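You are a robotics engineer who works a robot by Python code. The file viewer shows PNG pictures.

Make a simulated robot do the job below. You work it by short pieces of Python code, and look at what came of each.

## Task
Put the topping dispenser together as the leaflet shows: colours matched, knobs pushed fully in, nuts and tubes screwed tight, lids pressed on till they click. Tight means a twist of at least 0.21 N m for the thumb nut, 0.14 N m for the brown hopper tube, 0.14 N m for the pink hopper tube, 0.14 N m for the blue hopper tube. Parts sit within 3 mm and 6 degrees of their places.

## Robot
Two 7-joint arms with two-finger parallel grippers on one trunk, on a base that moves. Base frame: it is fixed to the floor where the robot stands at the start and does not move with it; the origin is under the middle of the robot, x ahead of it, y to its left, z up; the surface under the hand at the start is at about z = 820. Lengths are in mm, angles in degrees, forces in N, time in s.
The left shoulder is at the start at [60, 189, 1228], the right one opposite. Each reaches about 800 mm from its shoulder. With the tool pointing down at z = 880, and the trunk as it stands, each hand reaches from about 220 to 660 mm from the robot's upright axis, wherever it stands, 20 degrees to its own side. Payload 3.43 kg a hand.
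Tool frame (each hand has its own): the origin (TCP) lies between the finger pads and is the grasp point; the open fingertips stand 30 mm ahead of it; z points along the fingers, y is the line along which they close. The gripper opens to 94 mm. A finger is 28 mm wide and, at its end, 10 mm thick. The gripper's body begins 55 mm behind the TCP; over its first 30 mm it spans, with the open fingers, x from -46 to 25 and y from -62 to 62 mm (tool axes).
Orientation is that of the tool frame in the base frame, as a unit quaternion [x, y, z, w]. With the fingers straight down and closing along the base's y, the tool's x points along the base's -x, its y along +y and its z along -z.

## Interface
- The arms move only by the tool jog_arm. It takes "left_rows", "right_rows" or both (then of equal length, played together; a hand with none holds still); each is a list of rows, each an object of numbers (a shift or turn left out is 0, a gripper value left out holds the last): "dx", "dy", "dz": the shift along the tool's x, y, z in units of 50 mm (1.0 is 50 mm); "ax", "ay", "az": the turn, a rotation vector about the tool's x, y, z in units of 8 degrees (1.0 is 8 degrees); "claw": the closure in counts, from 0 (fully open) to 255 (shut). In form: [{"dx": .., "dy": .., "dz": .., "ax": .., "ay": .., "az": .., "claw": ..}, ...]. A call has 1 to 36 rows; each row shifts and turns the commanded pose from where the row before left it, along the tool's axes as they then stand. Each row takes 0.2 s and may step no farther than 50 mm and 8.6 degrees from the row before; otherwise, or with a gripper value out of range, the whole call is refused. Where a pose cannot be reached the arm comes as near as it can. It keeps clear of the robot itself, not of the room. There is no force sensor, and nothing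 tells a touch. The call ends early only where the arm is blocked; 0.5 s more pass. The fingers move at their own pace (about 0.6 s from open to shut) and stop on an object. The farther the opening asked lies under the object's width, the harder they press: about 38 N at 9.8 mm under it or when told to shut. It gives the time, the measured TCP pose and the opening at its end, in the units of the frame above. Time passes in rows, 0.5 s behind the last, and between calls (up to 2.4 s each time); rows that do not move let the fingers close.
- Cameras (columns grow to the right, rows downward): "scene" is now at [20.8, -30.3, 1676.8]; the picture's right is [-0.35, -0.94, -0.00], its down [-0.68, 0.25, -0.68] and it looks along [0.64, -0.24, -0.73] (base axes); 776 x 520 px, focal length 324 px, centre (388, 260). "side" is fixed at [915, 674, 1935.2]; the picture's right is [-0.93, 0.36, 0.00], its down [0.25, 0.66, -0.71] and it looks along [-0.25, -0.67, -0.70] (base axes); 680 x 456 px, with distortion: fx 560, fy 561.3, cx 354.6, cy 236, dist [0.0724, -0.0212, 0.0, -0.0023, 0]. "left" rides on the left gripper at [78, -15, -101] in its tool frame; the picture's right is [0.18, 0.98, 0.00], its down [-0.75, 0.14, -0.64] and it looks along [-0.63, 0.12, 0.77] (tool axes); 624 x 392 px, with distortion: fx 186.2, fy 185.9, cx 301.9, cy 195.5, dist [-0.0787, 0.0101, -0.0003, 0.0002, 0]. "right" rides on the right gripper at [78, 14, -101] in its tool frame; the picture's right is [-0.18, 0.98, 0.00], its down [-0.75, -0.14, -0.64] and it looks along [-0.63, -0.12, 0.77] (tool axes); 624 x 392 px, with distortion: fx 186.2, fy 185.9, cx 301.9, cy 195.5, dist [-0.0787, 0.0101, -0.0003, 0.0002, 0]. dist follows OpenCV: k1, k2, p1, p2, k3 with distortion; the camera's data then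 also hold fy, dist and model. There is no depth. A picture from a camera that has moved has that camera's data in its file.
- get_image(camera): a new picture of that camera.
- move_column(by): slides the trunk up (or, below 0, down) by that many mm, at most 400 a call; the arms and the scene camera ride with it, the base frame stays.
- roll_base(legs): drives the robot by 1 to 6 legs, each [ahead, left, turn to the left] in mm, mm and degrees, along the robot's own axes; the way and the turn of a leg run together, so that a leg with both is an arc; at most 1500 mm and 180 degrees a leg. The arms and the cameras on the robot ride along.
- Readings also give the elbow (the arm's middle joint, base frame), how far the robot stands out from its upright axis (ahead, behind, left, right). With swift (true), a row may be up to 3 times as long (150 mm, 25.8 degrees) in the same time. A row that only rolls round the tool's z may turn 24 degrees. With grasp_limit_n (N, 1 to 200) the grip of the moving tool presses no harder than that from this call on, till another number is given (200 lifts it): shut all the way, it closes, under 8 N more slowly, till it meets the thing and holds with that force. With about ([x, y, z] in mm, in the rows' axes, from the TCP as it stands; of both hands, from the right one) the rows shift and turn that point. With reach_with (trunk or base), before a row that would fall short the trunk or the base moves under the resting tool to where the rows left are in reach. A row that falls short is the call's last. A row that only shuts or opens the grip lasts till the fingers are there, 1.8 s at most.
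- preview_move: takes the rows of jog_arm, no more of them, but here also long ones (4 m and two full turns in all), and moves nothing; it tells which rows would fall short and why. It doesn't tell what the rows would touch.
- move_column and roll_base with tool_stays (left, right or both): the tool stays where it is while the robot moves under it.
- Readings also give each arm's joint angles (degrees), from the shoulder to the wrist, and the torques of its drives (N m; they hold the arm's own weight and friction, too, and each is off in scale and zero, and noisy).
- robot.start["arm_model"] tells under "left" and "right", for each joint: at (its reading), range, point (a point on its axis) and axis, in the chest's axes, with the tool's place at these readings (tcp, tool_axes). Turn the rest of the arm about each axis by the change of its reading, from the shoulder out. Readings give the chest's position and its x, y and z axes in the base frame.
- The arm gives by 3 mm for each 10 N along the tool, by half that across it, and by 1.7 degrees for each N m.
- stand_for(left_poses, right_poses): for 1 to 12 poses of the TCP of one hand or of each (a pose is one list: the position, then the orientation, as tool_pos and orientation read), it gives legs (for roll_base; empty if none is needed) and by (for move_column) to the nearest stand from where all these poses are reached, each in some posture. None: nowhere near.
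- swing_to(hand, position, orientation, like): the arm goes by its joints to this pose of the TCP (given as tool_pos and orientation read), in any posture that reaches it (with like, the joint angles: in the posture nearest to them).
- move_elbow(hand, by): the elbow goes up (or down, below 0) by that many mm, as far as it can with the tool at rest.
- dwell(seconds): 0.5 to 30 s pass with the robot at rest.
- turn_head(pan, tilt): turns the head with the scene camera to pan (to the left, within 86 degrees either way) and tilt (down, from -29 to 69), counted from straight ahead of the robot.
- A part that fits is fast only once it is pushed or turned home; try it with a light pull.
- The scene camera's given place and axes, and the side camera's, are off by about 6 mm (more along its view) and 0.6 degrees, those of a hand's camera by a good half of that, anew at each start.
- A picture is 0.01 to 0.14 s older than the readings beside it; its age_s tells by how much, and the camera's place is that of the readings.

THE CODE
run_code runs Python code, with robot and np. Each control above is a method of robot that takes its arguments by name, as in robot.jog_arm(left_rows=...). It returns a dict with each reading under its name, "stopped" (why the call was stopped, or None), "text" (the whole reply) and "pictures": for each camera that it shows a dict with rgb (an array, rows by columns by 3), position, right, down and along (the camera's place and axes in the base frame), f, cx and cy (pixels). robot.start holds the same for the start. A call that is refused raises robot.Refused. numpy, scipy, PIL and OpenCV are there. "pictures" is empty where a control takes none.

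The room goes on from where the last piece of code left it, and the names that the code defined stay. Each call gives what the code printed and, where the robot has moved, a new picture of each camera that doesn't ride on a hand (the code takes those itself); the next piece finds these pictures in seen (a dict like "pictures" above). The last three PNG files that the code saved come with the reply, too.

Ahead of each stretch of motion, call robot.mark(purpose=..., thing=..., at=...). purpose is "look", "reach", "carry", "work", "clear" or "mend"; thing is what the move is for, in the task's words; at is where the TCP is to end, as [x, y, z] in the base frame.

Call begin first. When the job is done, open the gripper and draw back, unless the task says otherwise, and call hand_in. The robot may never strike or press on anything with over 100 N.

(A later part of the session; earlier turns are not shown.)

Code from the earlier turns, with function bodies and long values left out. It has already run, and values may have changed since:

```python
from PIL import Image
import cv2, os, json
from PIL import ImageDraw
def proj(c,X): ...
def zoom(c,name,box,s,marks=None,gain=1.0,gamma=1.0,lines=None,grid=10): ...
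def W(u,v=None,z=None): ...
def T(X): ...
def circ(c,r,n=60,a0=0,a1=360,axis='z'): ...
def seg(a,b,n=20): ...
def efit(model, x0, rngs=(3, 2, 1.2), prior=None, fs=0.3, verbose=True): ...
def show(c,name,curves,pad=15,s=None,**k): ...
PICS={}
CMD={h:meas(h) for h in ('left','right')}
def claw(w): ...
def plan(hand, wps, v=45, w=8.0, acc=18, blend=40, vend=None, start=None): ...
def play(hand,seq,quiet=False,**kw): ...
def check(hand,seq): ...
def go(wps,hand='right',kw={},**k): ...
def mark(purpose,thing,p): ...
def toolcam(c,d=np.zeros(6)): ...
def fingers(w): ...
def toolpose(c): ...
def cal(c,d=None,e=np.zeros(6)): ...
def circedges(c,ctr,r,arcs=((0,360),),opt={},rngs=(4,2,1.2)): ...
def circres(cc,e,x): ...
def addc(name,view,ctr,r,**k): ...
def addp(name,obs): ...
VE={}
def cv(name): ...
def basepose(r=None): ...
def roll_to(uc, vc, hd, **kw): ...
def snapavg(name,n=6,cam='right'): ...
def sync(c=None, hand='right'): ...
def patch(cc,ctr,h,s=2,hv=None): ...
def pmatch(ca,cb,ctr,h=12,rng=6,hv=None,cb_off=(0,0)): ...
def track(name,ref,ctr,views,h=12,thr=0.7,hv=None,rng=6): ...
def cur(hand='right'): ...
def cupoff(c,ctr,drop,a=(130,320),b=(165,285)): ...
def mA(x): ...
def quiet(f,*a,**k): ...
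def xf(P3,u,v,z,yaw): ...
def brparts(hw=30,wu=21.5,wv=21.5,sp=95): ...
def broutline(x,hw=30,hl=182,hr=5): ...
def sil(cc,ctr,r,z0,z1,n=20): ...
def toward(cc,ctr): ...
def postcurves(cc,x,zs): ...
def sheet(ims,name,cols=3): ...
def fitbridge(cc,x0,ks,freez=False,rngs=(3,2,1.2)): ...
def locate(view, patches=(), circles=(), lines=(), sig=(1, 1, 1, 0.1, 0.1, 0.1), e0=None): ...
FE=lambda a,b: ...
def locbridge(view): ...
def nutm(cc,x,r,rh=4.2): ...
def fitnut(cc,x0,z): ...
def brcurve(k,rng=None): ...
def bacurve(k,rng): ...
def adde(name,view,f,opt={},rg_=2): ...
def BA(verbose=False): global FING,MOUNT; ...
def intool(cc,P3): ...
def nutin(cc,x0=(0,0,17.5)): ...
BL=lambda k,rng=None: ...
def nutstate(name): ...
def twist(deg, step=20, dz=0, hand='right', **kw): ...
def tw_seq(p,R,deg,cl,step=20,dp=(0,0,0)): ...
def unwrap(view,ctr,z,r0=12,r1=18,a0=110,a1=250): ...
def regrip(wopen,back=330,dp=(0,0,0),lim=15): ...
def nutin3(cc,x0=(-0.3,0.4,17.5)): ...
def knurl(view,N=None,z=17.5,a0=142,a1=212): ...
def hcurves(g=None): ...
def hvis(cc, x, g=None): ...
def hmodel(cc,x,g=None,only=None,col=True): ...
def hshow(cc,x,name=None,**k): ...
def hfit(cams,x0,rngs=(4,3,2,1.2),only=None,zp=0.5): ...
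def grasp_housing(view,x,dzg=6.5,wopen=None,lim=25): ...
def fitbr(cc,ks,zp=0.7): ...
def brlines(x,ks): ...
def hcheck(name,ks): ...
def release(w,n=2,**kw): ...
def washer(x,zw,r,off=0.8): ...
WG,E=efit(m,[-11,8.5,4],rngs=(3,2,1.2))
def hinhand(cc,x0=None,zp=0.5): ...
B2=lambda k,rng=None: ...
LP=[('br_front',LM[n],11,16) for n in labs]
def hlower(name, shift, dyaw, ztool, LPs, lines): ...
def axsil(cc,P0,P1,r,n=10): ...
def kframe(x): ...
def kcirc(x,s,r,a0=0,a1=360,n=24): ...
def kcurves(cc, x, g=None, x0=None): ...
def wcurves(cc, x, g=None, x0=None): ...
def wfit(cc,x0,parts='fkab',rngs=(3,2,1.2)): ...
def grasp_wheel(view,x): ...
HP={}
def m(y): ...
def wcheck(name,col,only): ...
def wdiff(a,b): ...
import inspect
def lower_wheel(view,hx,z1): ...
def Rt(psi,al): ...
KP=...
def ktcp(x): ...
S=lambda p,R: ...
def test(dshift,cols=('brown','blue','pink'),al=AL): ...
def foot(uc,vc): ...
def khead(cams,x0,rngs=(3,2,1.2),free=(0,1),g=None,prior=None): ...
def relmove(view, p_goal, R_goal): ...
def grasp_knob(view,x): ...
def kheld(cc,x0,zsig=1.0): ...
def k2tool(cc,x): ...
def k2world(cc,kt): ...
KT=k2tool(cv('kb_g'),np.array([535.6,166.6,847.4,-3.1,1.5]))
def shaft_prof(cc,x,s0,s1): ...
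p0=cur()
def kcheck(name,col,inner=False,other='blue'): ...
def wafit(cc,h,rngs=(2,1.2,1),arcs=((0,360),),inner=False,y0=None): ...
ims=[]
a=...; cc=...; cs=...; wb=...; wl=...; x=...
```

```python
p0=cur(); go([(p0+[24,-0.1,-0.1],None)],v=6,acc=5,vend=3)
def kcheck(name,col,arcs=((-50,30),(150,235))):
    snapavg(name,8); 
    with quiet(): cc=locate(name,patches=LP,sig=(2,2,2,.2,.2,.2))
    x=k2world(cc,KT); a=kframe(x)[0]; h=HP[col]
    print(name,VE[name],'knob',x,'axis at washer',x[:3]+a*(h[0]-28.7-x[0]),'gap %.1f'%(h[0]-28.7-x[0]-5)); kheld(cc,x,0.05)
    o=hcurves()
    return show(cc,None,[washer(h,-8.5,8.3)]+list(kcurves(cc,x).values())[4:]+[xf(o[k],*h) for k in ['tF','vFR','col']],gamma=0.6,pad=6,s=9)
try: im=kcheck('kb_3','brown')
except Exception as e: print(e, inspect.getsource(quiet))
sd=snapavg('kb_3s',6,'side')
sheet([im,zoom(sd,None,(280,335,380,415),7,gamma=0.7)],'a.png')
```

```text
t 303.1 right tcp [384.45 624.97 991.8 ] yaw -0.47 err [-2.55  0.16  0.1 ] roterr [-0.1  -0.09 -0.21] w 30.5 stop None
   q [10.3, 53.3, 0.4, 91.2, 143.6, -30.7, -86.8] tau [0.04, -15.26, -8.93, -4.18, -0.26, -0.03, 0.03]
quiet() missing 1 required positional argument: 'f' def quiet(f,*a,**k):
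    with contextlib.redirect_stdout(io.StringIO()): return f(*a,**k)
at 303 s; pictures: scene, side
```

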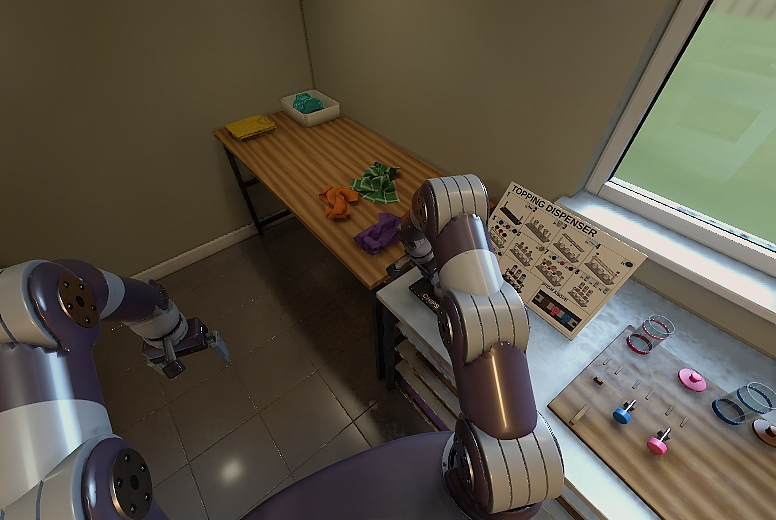

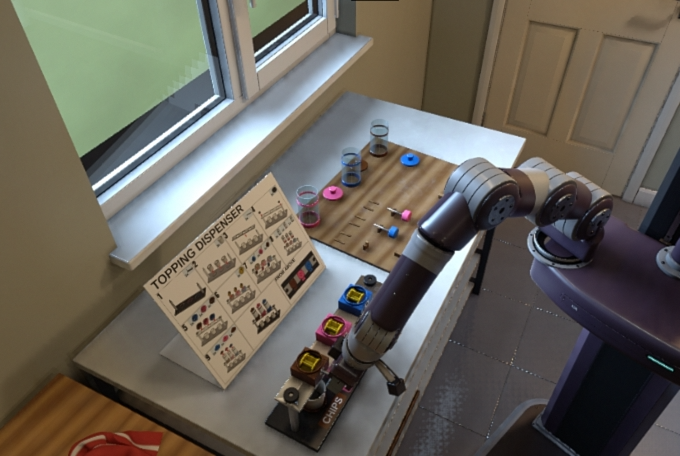

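```python
def kcheck(name,col,arcs=((-50,30),(150,235))):
    snapavg(name,8); VE.pop(name,None)
    cc=quiet(locate,name,patches=LP,sig=(2,2,2,.2,.2,.2))
    x=k2world(cc,KT); a=kframe(x)[0]; h=HP[col]
    print(name,VE[name],'knob',x,'axis at washer',x[:3]+a*(h[0]-28.7-x[0]),'gap %.1f'%(h[0]-28.7-x[0]-5)); kheld(cc,x,0.05)
    o=hcurves()
    return show(cc,None,[washer(h,-8.5,8.3)]+list(kcurves(cc,x).values())[4:]+[xf(o[k],*h) for k in ['tF','vFR','col']],gamma=0.6,pad=6,s=9)
im=kcheck('kb_3','brown')
sd=snapavg('kb_3s',6,'side')
sheet([im,zoom(sd,None,(280,335,380,415),7,gamma=0.7)],'a.png')
```

```text
kb_3 [ 0.3   0.19 -0.34  0.02 -0.01  0.08] knob [405.94 625.39 970.55  -0.45   0.24] axis at washer [429.86 625.2  970.65] gap 18.9
fit [406.21 625.13 970.54] n 41 rms 0.33 med 0.11
at 303 s; pictures: a.png
```

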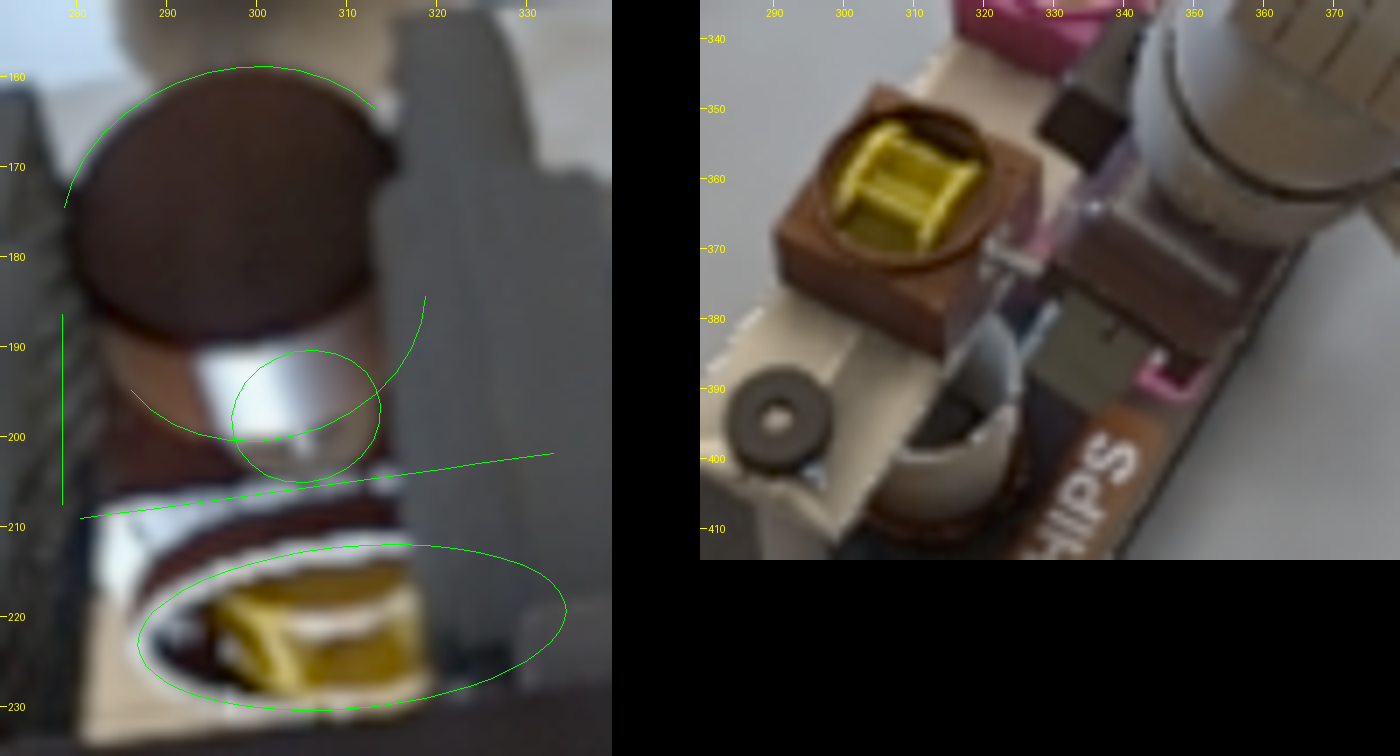

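```python
p0=cur(); go([(p0+[17,0.0,-0.1],None)],v=5,acc=4,vend=2.5)
im=kcheck('kb_4','brown')
sd=snapavg('kb_4s',6,'side')
sheet([im,zoom(sd,None,(280,335,380,415),7,gamma=0.7)],'a.png')
```

```text
t 304.3 right tcp [402.32 625.89 990.2 ] yaw -0.47 err [-1.68  1.08 -1.4 ] roterr [-0.1  -0.09 -0.21] w 30.5 stop None
   q [12.1, 54.7, -0.3, 89.0, 145.0, -31.3, -90.1] tau [-0.02, -14.92, -9.18, -4.67, -0.33, -0.05, 0.06]
kb_4 [-0.09 -0.73  0.31 -0.    0.    0.07] knob [422.93 625.61 970.05  -0.48   0.27] axis at washer [429.86 625.55 970.08] gap 1.9
fit [423.3  625.35 970.04] n 39 rms 0.30 med 0.10
at 304 s; pictures: scene, side, a.png
```

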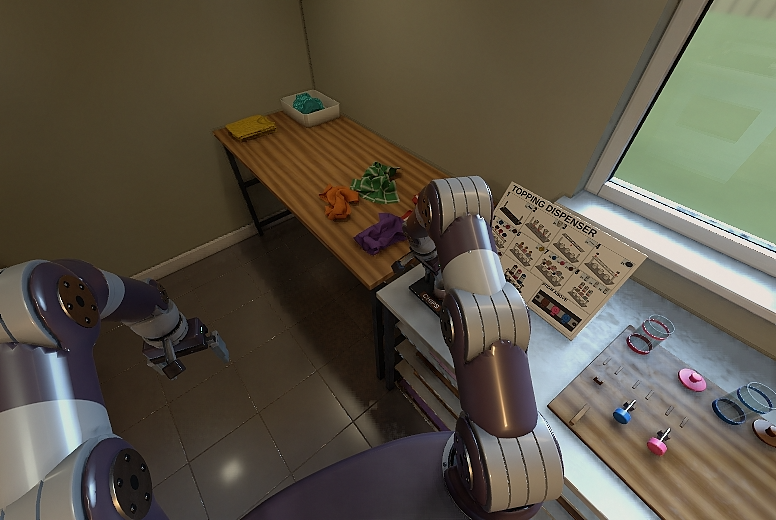

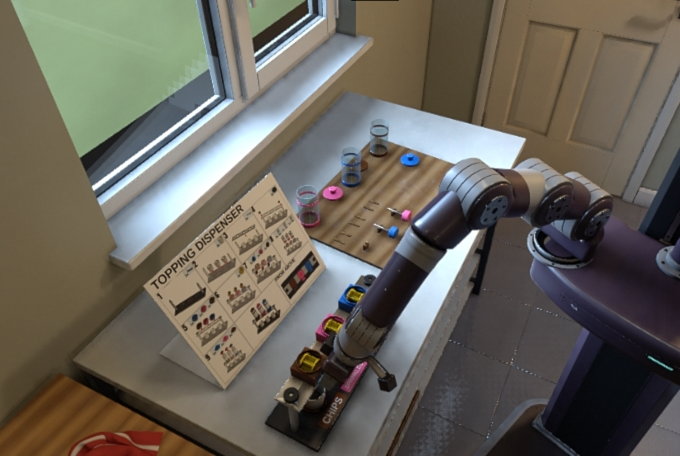

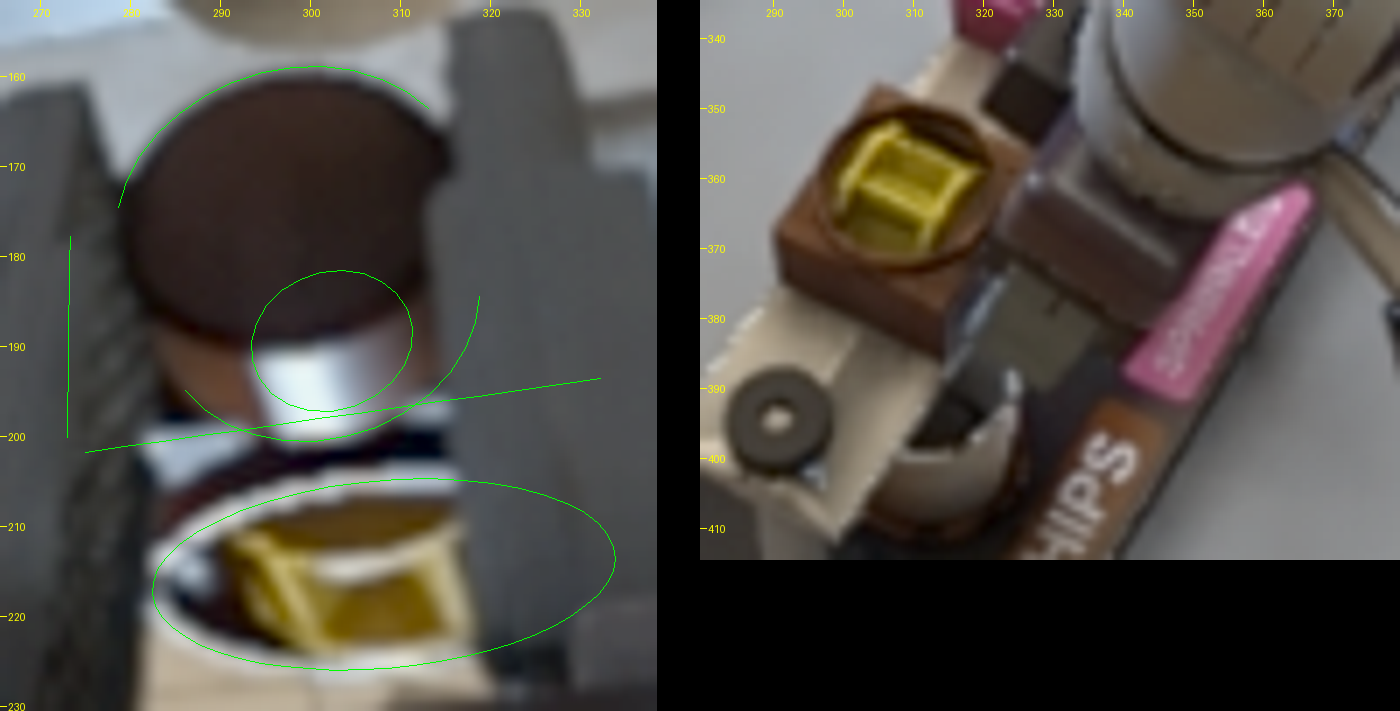

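```python
def pshift(a,b,box):
    x0,y0,x1,y1=box; A=PICS[a]['rgb'][y0:y1,x0:x1].astype(np.float32).mean(2); B=PICS[b]['rgb'][y0:y1,x0:x1].astype(np.float32).mean(2)
    M=np.eye(2,3,dtype=np.float32)
    try: r,M=cv2.findTransformECC(A,B,M,cv2.MOTION_TRANSLATION,(3,100,1e-6),None,1)
    except Exception as e: return None
    return np.round(M[:,2],2),round(r,3)
p0=cur(); go([(p0+[3.5,0.0,0],None)],v=1.5,acc=1.5)
im=kcheck('kb_5','brown')
sd=snapavg('kb_5s',6,'side')
print('nut',pshift('kb_4s','kb_5s',(278,384,304,406)),'housing',pshift('kb_4s','kb_5s',(286,345,314,382)),'base',pshift('kb_4s','kb_5s',(262,410,335,454)))
sheet([im,zoom(sd,None,(280,335,380,415),7,gamma=0.7)],'a.png')
```

```text
t 305.1 right tcp [405.36 626.04 990.8 ] yaw -0.47 err [-2.14  1.23 -0.8 ] roterr [-0.1  -0.09 -0.21] w 30.5 stop None
   q [12.4, 54.9, -0.5, 88.6, 145.2, -31.4, -90.8] tau [0.07, -14.83, -9.48, -4.7, -0.19, -0.13, 0.05]
kb_5 [ 0.03 -0.65  0.22 -0.01 -0.    0.07] knob [426.18 625.26 970.59  -0.43   0.35] axis at washer [429.86 625.23 970.62] gap -1.3
fit [426.44 625.03 970.6 ] n 40 rms 0.35 med 0.08
nut (array([-0., -0.], dtype=float32), 1.0) housing (array([-0.32, -0.08], dtype=float32), 0.98) base (array([-0.02, -0.06], dtype=float32), 0.999)
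at 305 s; pictures: scene, side, a.png
```

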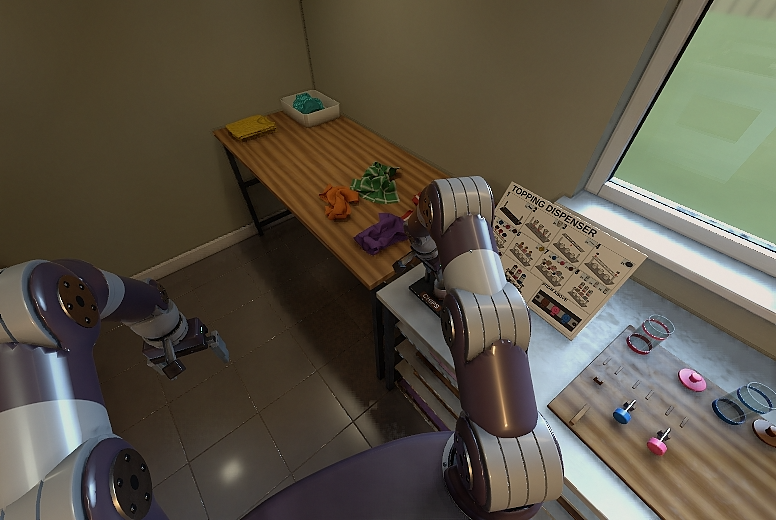

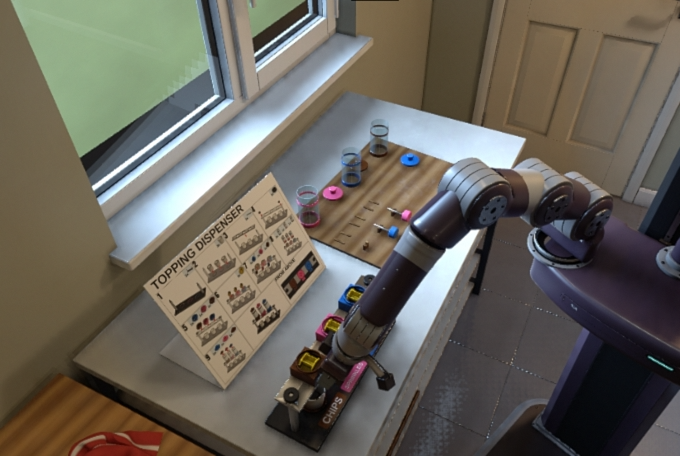

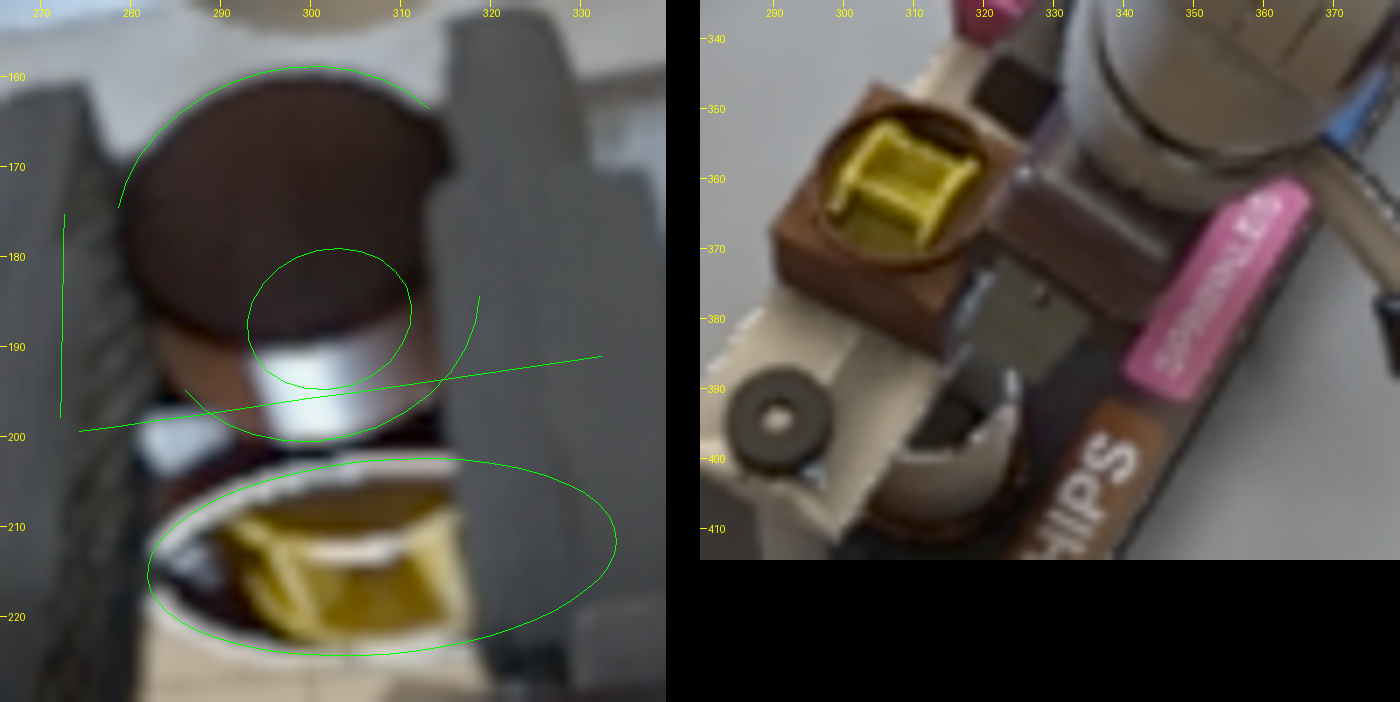

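```python
p0=cur(); go([(p0+[2.0,0.0,0],None)],v=1.0,acc=1.5)
im=kcheck('kb_6','brown')
sd=snapavg('kb_6s',6,'side')
print('nut',pshift('kb_4s','kb_6s',(278,384,304,406)),'housing',pshift('kb_4s','kb_6s',(286,345,314,382)),'base',pshift('kb_4s','kb_6s',(262,410,335,454)))
sheet([im,zoom(sd,None,(280,335,380,415),7,gamma=0.7)],'a.png')
```

```text
t 305.8 right tcp [407.05 625.24 990.6 ] yaw -0.31 err [-2.45  0.43 -1.  ] roterr [-0.12  0.17 -0.06] w 30.5 stop None
   q [12.6, 55.2, -0.7, 88.3, 145.7, -31.6, -91.3] tau [0.82, -15.18, -9.81, -5.23, -0.5, -0.01, 0.07]
kb_6 [-0.96  0.26  1.22 -0.01  0.02  0.02] knob [427.19 626.08 971.16  -0.45   0.23] axis at washer [429.86 626.06 971.17] gap -2.3
fit [427.47 625.97 971.16] n 38 rms 0.29 med 0.10
nut (array([-0.02, -0.01], dtype=float32), 0.999) housing (array([-0.67, -0.32], dtype=float32), 0.979) base (array([-0.01, -0.03], dtype=float32), 0.998)
at 306 s; pictures: scene, side, a.png
```

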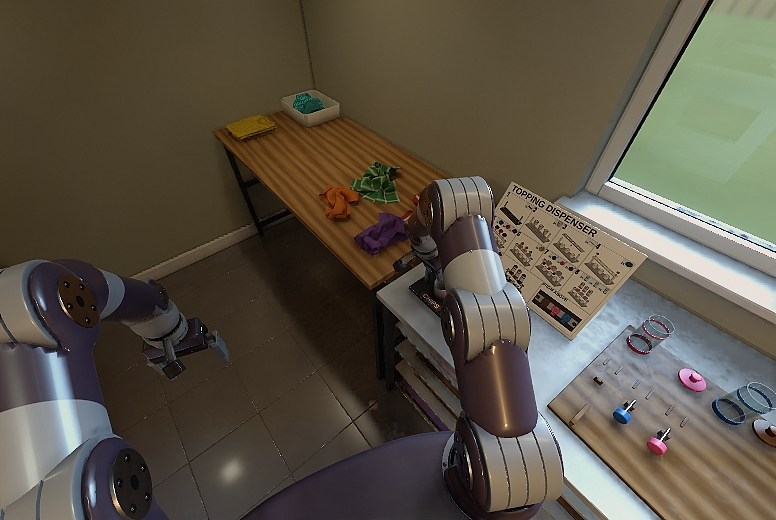

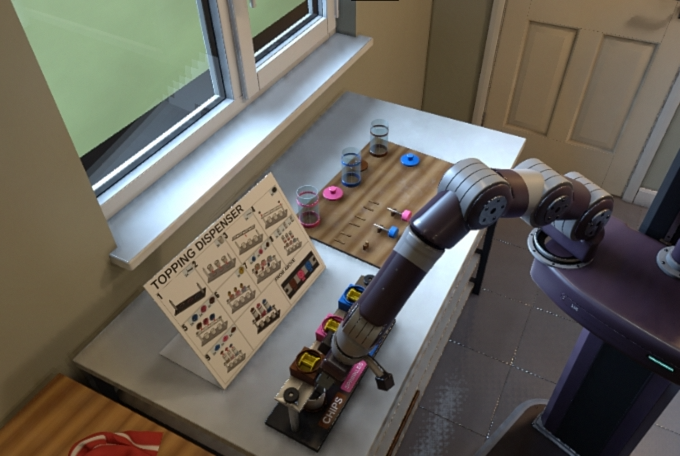

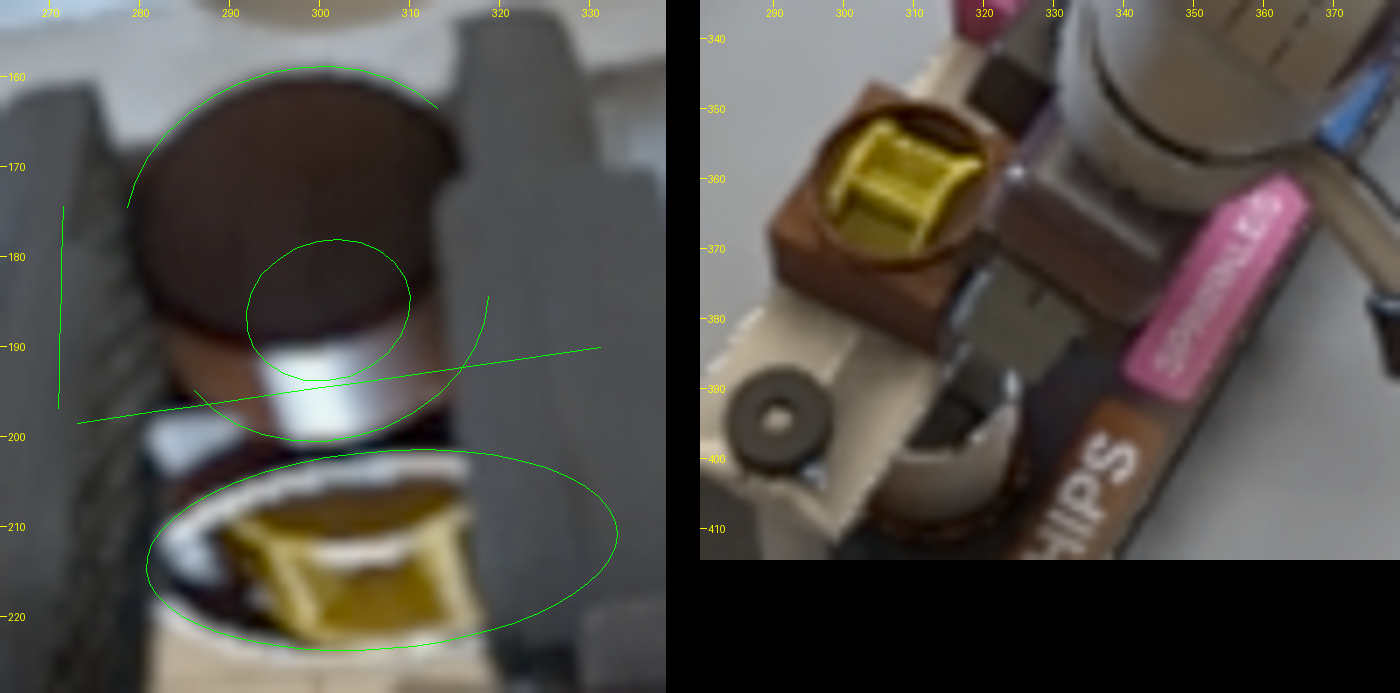

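```python
p0=cur(); go([(p0+[2.0,0.0,0],None)],v=1.0,acc=1.5)
im=kcheck('kb_7','brown')
sd=snapavg('kb_7s',6,'side')
print('nut',pshift('kb_4s','kb_7s',(278,384,304,406)),'housing',pshift('kb_4s','kb_7s',(286,345,314,382)),'base',pshift('kb_4s','kb_7s',(262,410,335,454)))
for v in ['kb_4','kb_5','kb_7']: print(v,pshift(v,'kb_6',(284,203,314,226)))
sheet([im,zoom(sd,None,(280,335,380,415),7,gamma=0.7)],'a.png')
zoom(PICS['kb_h'],'b.png',(390,165,510,230),10,gamma=0.8)
```

```text
t 306.9 right tcp [406.94 626.79 992.5 ] yaw -0.32 err [-4.56  1.98  0.9 ] roterr [-0.11  0.42 -0.06] w 30.5 stop None
   q [12.8, 55.4, -0.8, 88.0, 146.4, -31.7, -92.3] tau [2.62, -15.03, -9.89, -5.83, -0.98, -0.11, 0.1]
kb_7 [ 0.04 -0.64  0.25  0.   -0.    0.04] knob [427.53 626.07 971.63  -0.36   0.01] axis at washer [429.86 626.05 971.63] gap -2.7
fit [427.84 625.91 971.63] n 37 rms 0.34 med 0.10
nut (array([-0.02, -0.02], dtype=float32), 0.999) housing (array([-0.79, -0.41], dtype=float32), 0.974) base (array([-0.01, -0.04], dtype=float32), 0.998)
kb_4 (array([-0.84, -1.41], dtype=float32), 0.959)
kb_5 (array([-0.38,  0.12], dtype=float32), 0.958)
kb_7 (array([-0.08, -0.  ], dtype=float32), 0.985)
at 307 s; pictures: scene, side, a.png, b.png
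```

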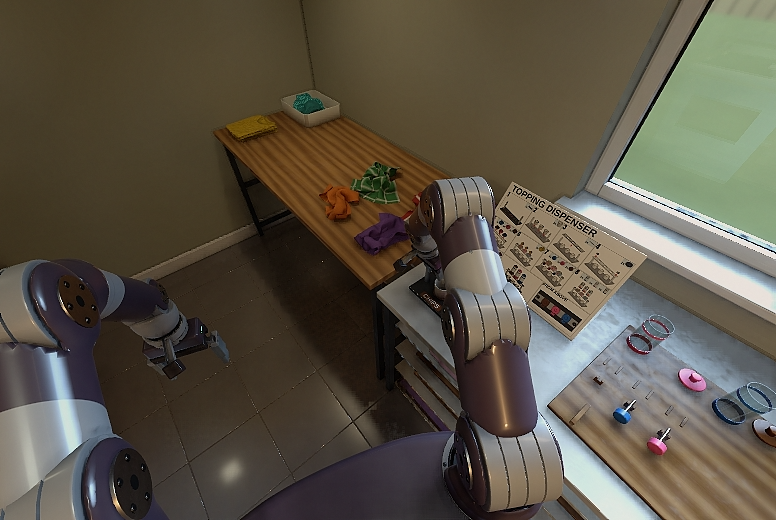

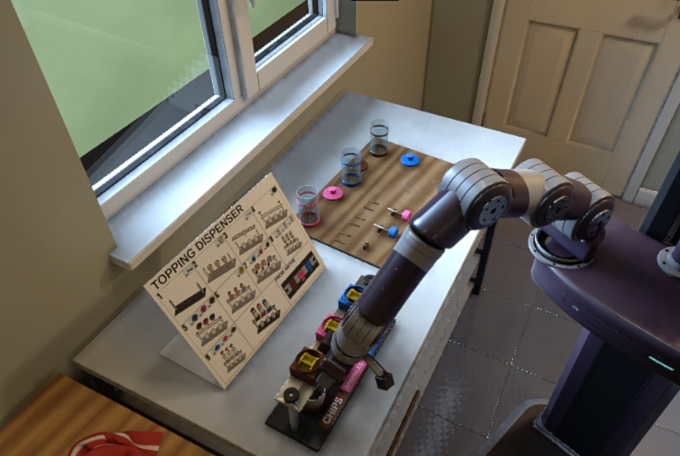

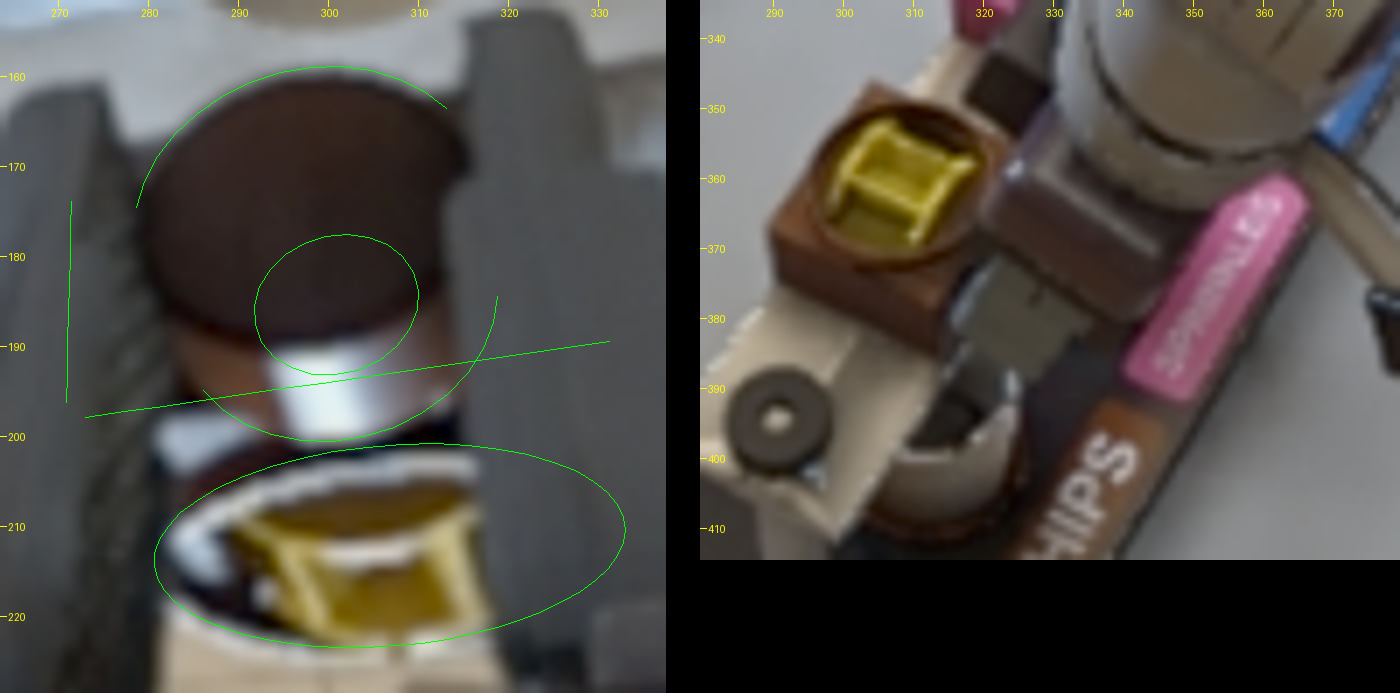

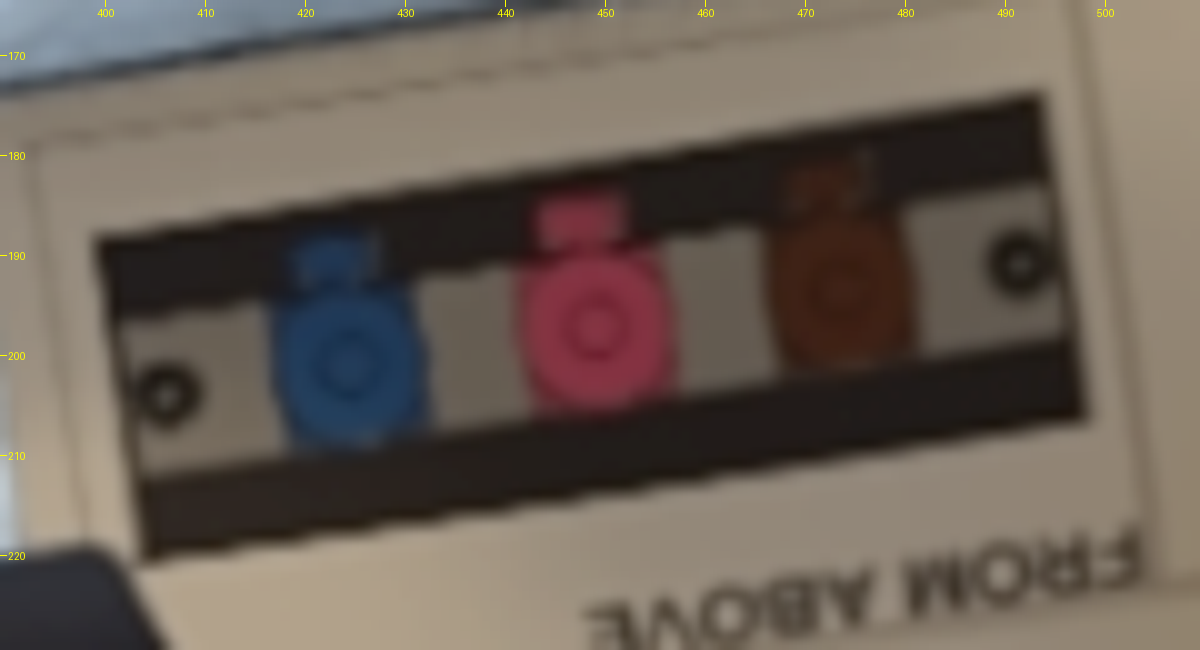

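```python
p0=cur(); go([(p0+[-8.0,0.0,0],None)],v=2.5,acc=2)
im=kcheck('kb_8','brown')
sd=snapavg('kb_8s',6,'side')
print('nut',pshift('kb_4s','kb_8s',(278,384,304,406)),'housing',pshift('kb_4s','kb_8s',(286,345,314,382)),'base',pshift('kb_4s','kb_8s',(262,410,335,454)))
for v in ['kb_4','kb_5','kb_8']: print(v,pshift(v,'kb_6',(284,203,314,226)))
sheet([im,zoom(sd,None,(280,335,380,415),7,gamma=0.7)],'a.png')
```

```text
t 308.1 right tcp [402.76 625.78 991.9 ] yaw -0.47 err [-0.74  0.97  0.3 ] roterr [-0.09  0.16 -0.21] w 30.5 stop None
   q [12.1, 54.7, -0.3, 88.9, 145.1, -31.4, -90.3] tau [-0.73, -15.2, -9.18, -4.54, -0.3, -0.1, 0.11]
kb_8 [-0.54  0.11 -0.05  0.01  0.01  0.09] knob [423.41 625.88 970.47  -0.51   0.25] axis at washer [429.86 625.82 970.5 ] gap 1.4
fit [423.71 625.62 970.47] n 39 rms 0.36 med 0.09
nut (array([-0.01, -0.01], dtype=float32), 1.0) housing (array([-0.46, -0.14], dtype=float32), 0.965) base (array([-0.02, -0.01], dtype=float32), 0.999)
kb_4 (array([-0.84, -1.41], dtype=float32), 0.959)
kb_5 (array([-0.38,  0.12], dtype=float32), 0.958)
kb_8 (array([-0.95, -1.28], dtype=float32), 0.965)
at 308 s; pictures: scene, side, a.png
```

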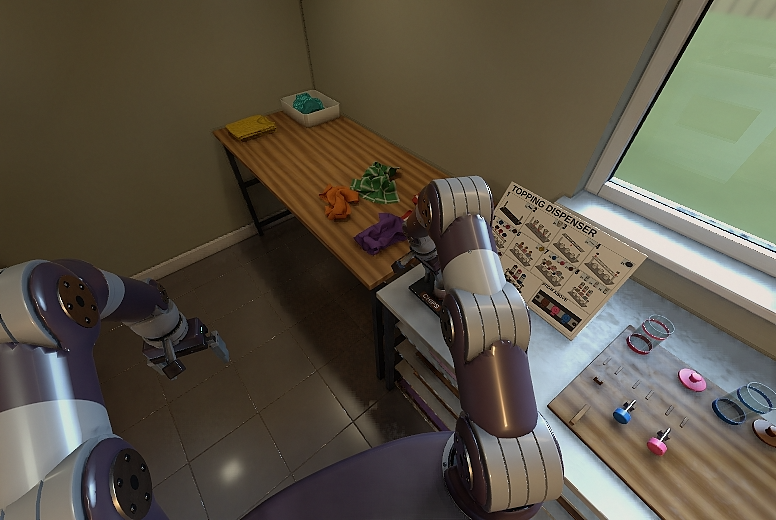

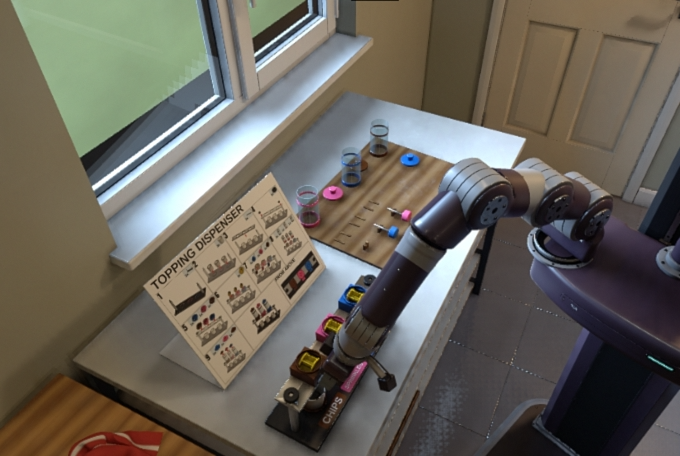

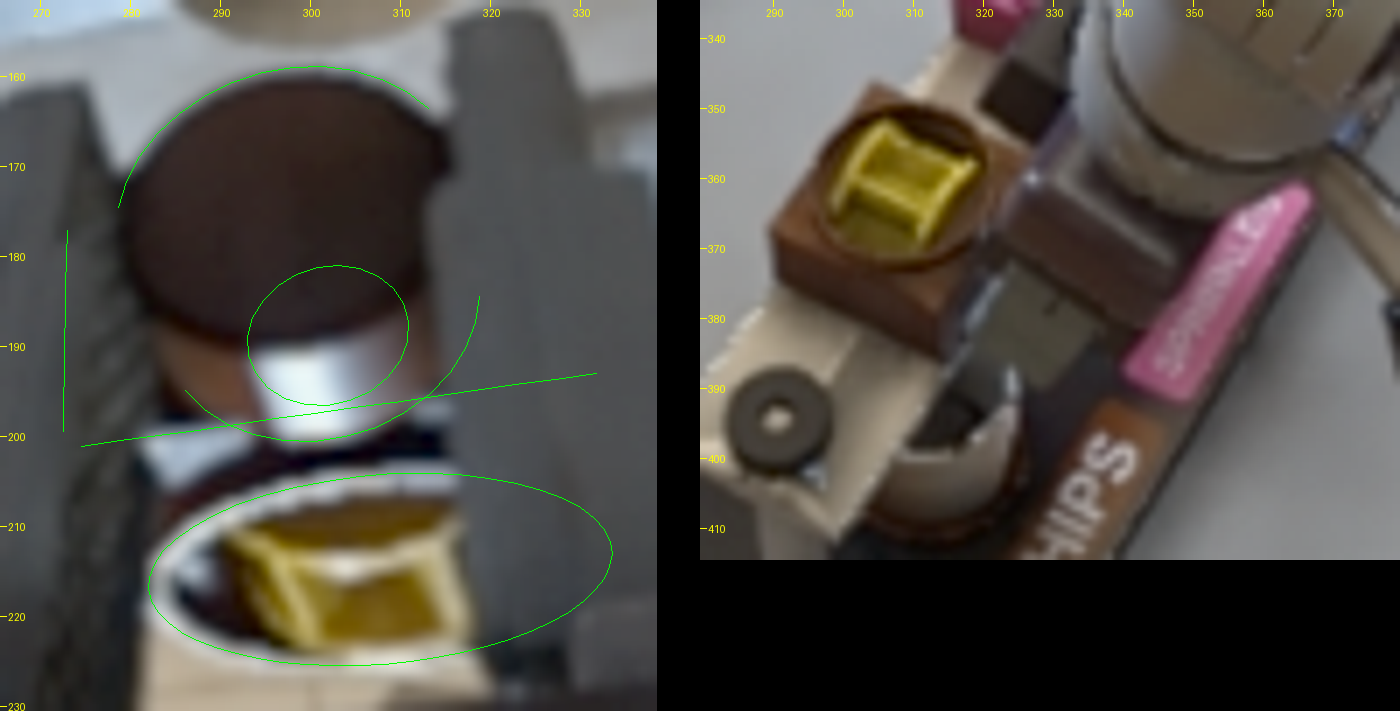

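```python
p0=cur(); go([(p0+[11.0,0.0,0],None)],v=2.5,acc=2,vend=1.2)
im=kcheck('kb_9','brown')
sd=snapavg('kb_9s',6,'side')
print('nut',pshift('kb_4s','kb_9s',(278,384,304,406)),'housing',pshift('kb_4s','kb_9s',(286,345,314,382)),'base',pshift('kb_4s','kb_9s',(262,410,335,454)))
for v in ['kb_7','kb_9']: print(v,pshift(v,'kb_6',(284,203,314,226)))
sheet([im,zoom(sd,None,(280,335,380,415),7,gamma=0.7)],'a.png')
```

```text
t 309.4 right tcp [408.12 624.18 992.3 ] yaw -0.29 err [-6.38 -0.63  0.7 ] roterr [-0.26  0.48 -0.08] w 30.5 stop None
   q [13.0, 55.4, -0.8, 87.8, 146.8, -31.9, -92.8] tau [3.92, -14.89, -9.97, -6.3, -1.36, 0.1, 0.11]
kb_9 [-1.3   0.33  0.15  0.01  0.03  0.07] knob [428.1  625.53 971.95  -0.49  -0.13] axis at washer [429.86 625.51 971.94] gap -3.2
fit [428.37 625.36 971.94] n 40 rms 0.42 med 0.12
nut (array([-0.04, -0.05], dtype=float32), 0.997) housing (array([-1.1 , -0.67], dtype=float32), 0.986) base (array([-0.03, -0.04], dtype=float32), 0.998)
kb_7 (array([-0.08, -0.  ], dtype=float32), 0.985)
kb_9 (array([-0.83, -0.08], dtype=float32), 0.927)
at 309 s; pictures: scene, side, a.png
```

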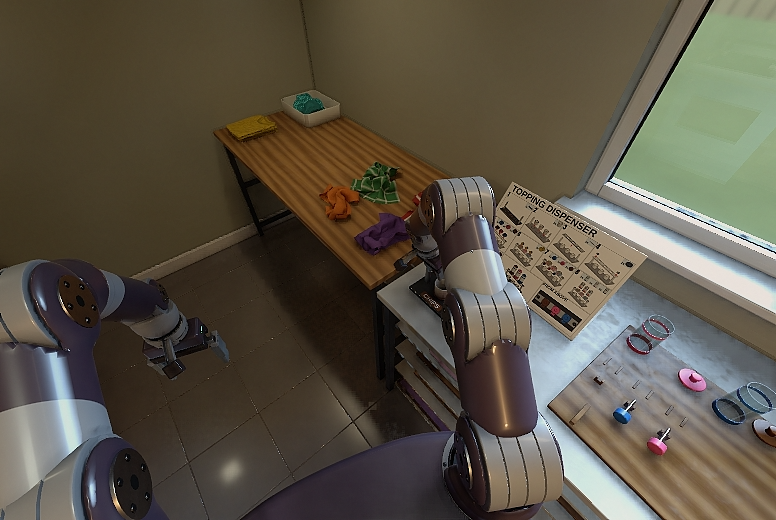

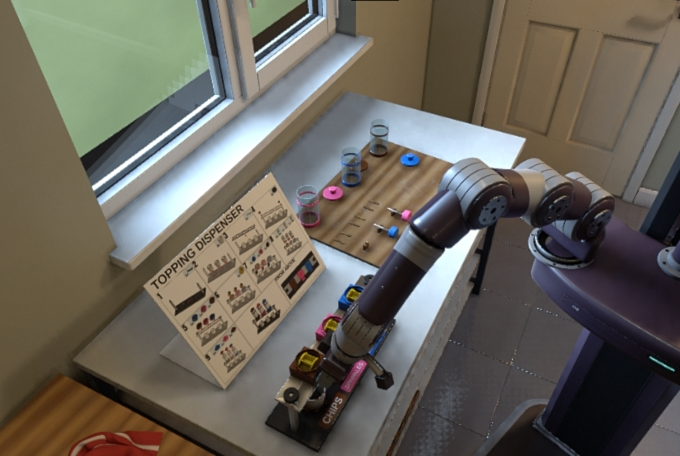

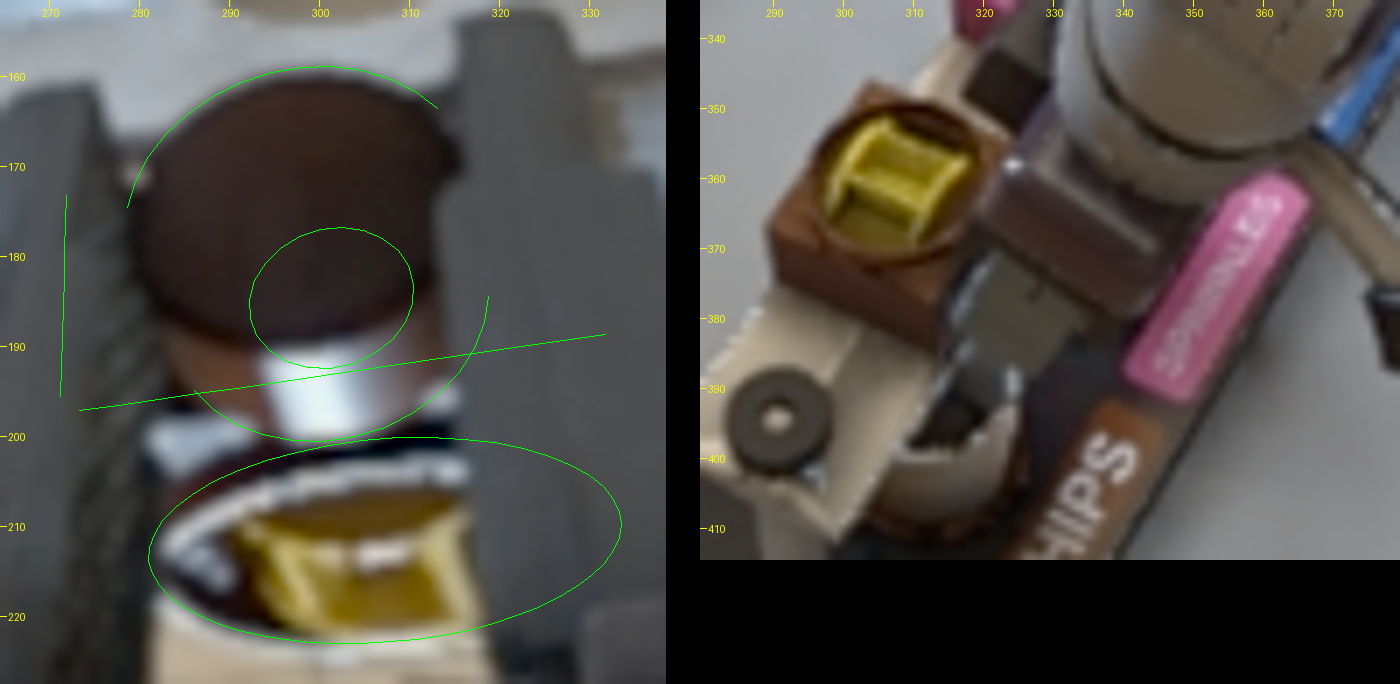

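```python
p0=cur(); mark('clear','brown knob',p0+[-35,0,50])
R=CMD['right'][1]; p1=p0+[-5.5,0,0]
seq=plan('right',[(p1,None)],v=3,acc=3)
seq+=[(W(p1),R,claw(48))]*2
play('right',seq,quiet=True)
go([(p1+[-32,-6,42],None,50)],vend=15)
snapavg('kb_done',8); sd=snapavg('kb_dones',6,'side')
cc=quiet(locate,'kb_done',patches=LP,sig=(2,2,2,.2,.2,.2)); print(VE['kb_done'])
hx=hfit([cc],HP['brown']); x=khead([cc],[hx[0]-33,hx[1],970.4,-0.3,0],free=(0,1,2),prior=[9,9,0.3]); print(hx,x)
print('housing',pshift('kb_4s','kb_dones',(286,345,314,382)))
o=hcurves()
sheet([show(cc,None,list(kcurves(cc,x).values())+[xf(o[k],*hx) for k in ['tF','vFR','col']],gamma=0.6,pad=10,s=8),zoom(sd,None,(280,335,380,415),7,gamma=0.7)],'a.png')
```

```text
t 312.4 right tcp [ 374.75  618.95 1033.2 ] yaw -0.22 err [-2.25  0.15 -0.4 ] roterr [-0.08  0.31  0.05] w 49.5 stop None
   q [9.5, 46.9, -0.2, 95.1, 146.7, -33.5, -89.7] tau [-0.49, -13.83, -8.77, -4.63, -0.31, -0.07, 0.09]
[-0.09 -0.02  0.03 -0.    0.    0.08]
fit [476.92 622.69 968.31   5.18] n 63 rms 1.00 med 0.45
fit [436.46 624.4  970.36] n 17 rms 0.73 med 0.31
[476.92 622.69 968.31   5.18] [436.46 624.4  970.36  -0.3    0.  ]
housing (array([-0.56, -0.19], dtype=float32), 0.987)
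at 312 s; pictures: scene, side, a.png
```

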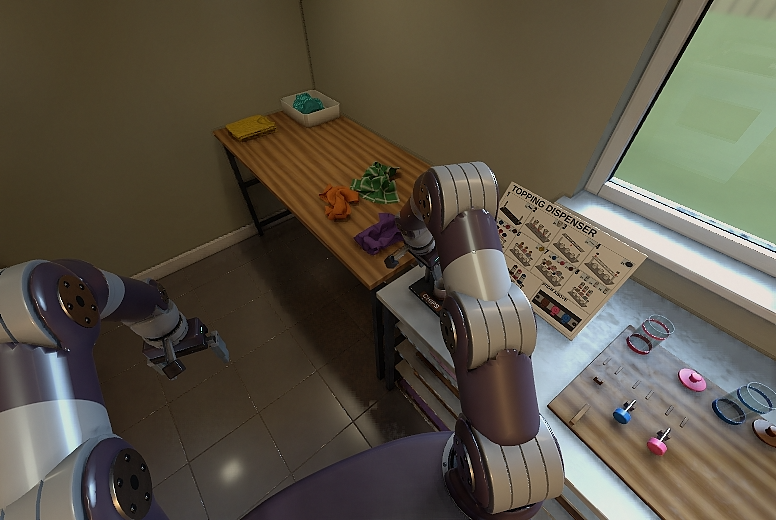

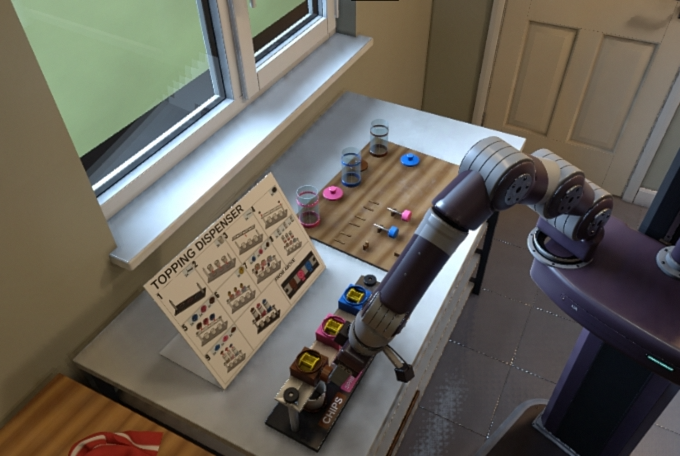

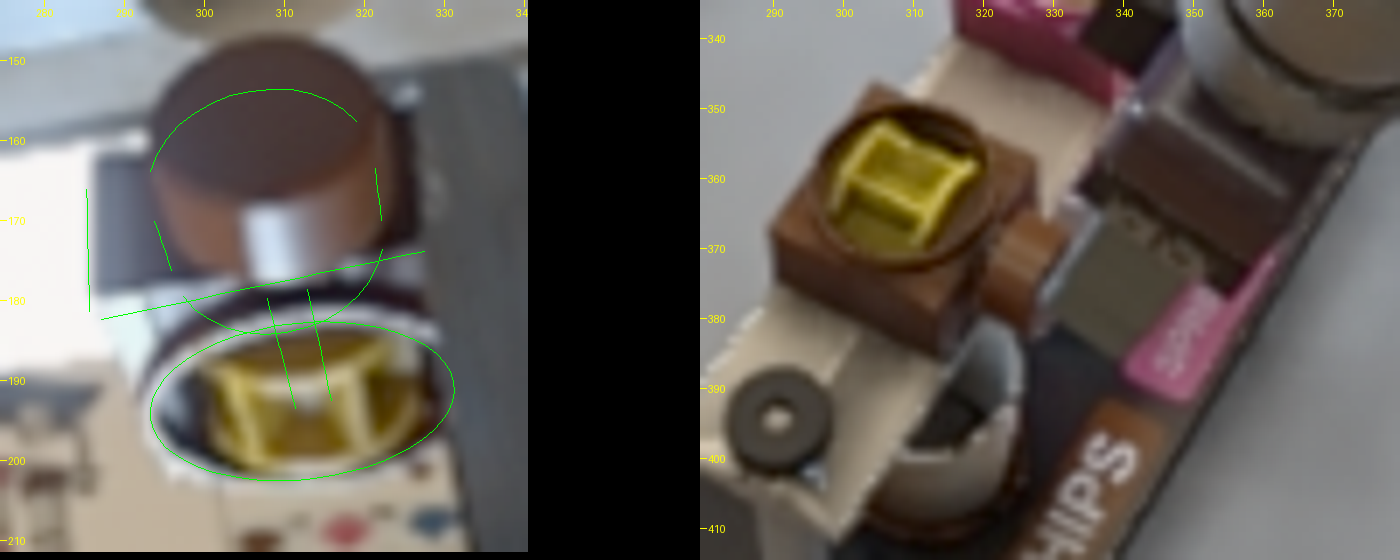

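```python
x=khead([cc],[426.3,625.4,970.4,-0.3,0],free=(0,1)); print(x)
h=HP['brown']+[1.0,0,0,0]
im=show(cc,None,list(kcurves(cc,x).values())+[xf(o[k],*h) for k in ['tF','vFR','col']],gamma=0.6,pad=10,s=8)
KP['pink']=np.array([528.0,4.8,847.6,-3.0,1.4]); KP['blue']=np.array([532.0,85.4,847.6,-3.0,1.4])
t=ktcp(KP['pink']); mark('reach','pink knob',t)
seq=plan('right',[((345,540,1040),None),((345,380,1035),None),((430,230,1010),Rt(-2,21)),(t+[-8,10,75],Rt(-3,21.4),48),(t+[0,0,36],None,48)],vend=10)
print(len(seq),check('right',seq))
play('right',seq)
snapavg('kp_h',8); cc=cv('kp_h'); x,cs=kheld(cc,KP['pink'],0.05); x2,_=kheld(cc,KP['pink'],5); print(T(cc['tool'][0]))
sheet([im,show(cc,None,cs+[kcirc(x,56,1)],gamma=0.7,s=8)],'a.png')
```

```text
fit [425.7  626.43] n 40 rms 0.40 med 0.20
[425.7  626.43 970.4   -0.3    0.  ]
19 every row is in reach
t 316.7 right tcp [504.48   4.76 902.7 ] yaw -2.76 err [-2.65 -1.14 -0.5 ] roterr [-0.08 -0.03  0.21] w 48.5 stop None
   q [104.4, 28.9, 66.3, 56.1, 46.5, 14.2, -73.3] tau [-0.43, -12.8, -8.81, -4.32, 0.09, -0.28, 0.04]
fit [526.7    5.83 847.6 ] n 41 rms 0.25 med 0.18
fit [526.52   5.87 847.79] n 41 rms 0.25 med 0.18
[505.32   4.88 902.98]
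at 317 s; pictures: scene, side, a.png
```

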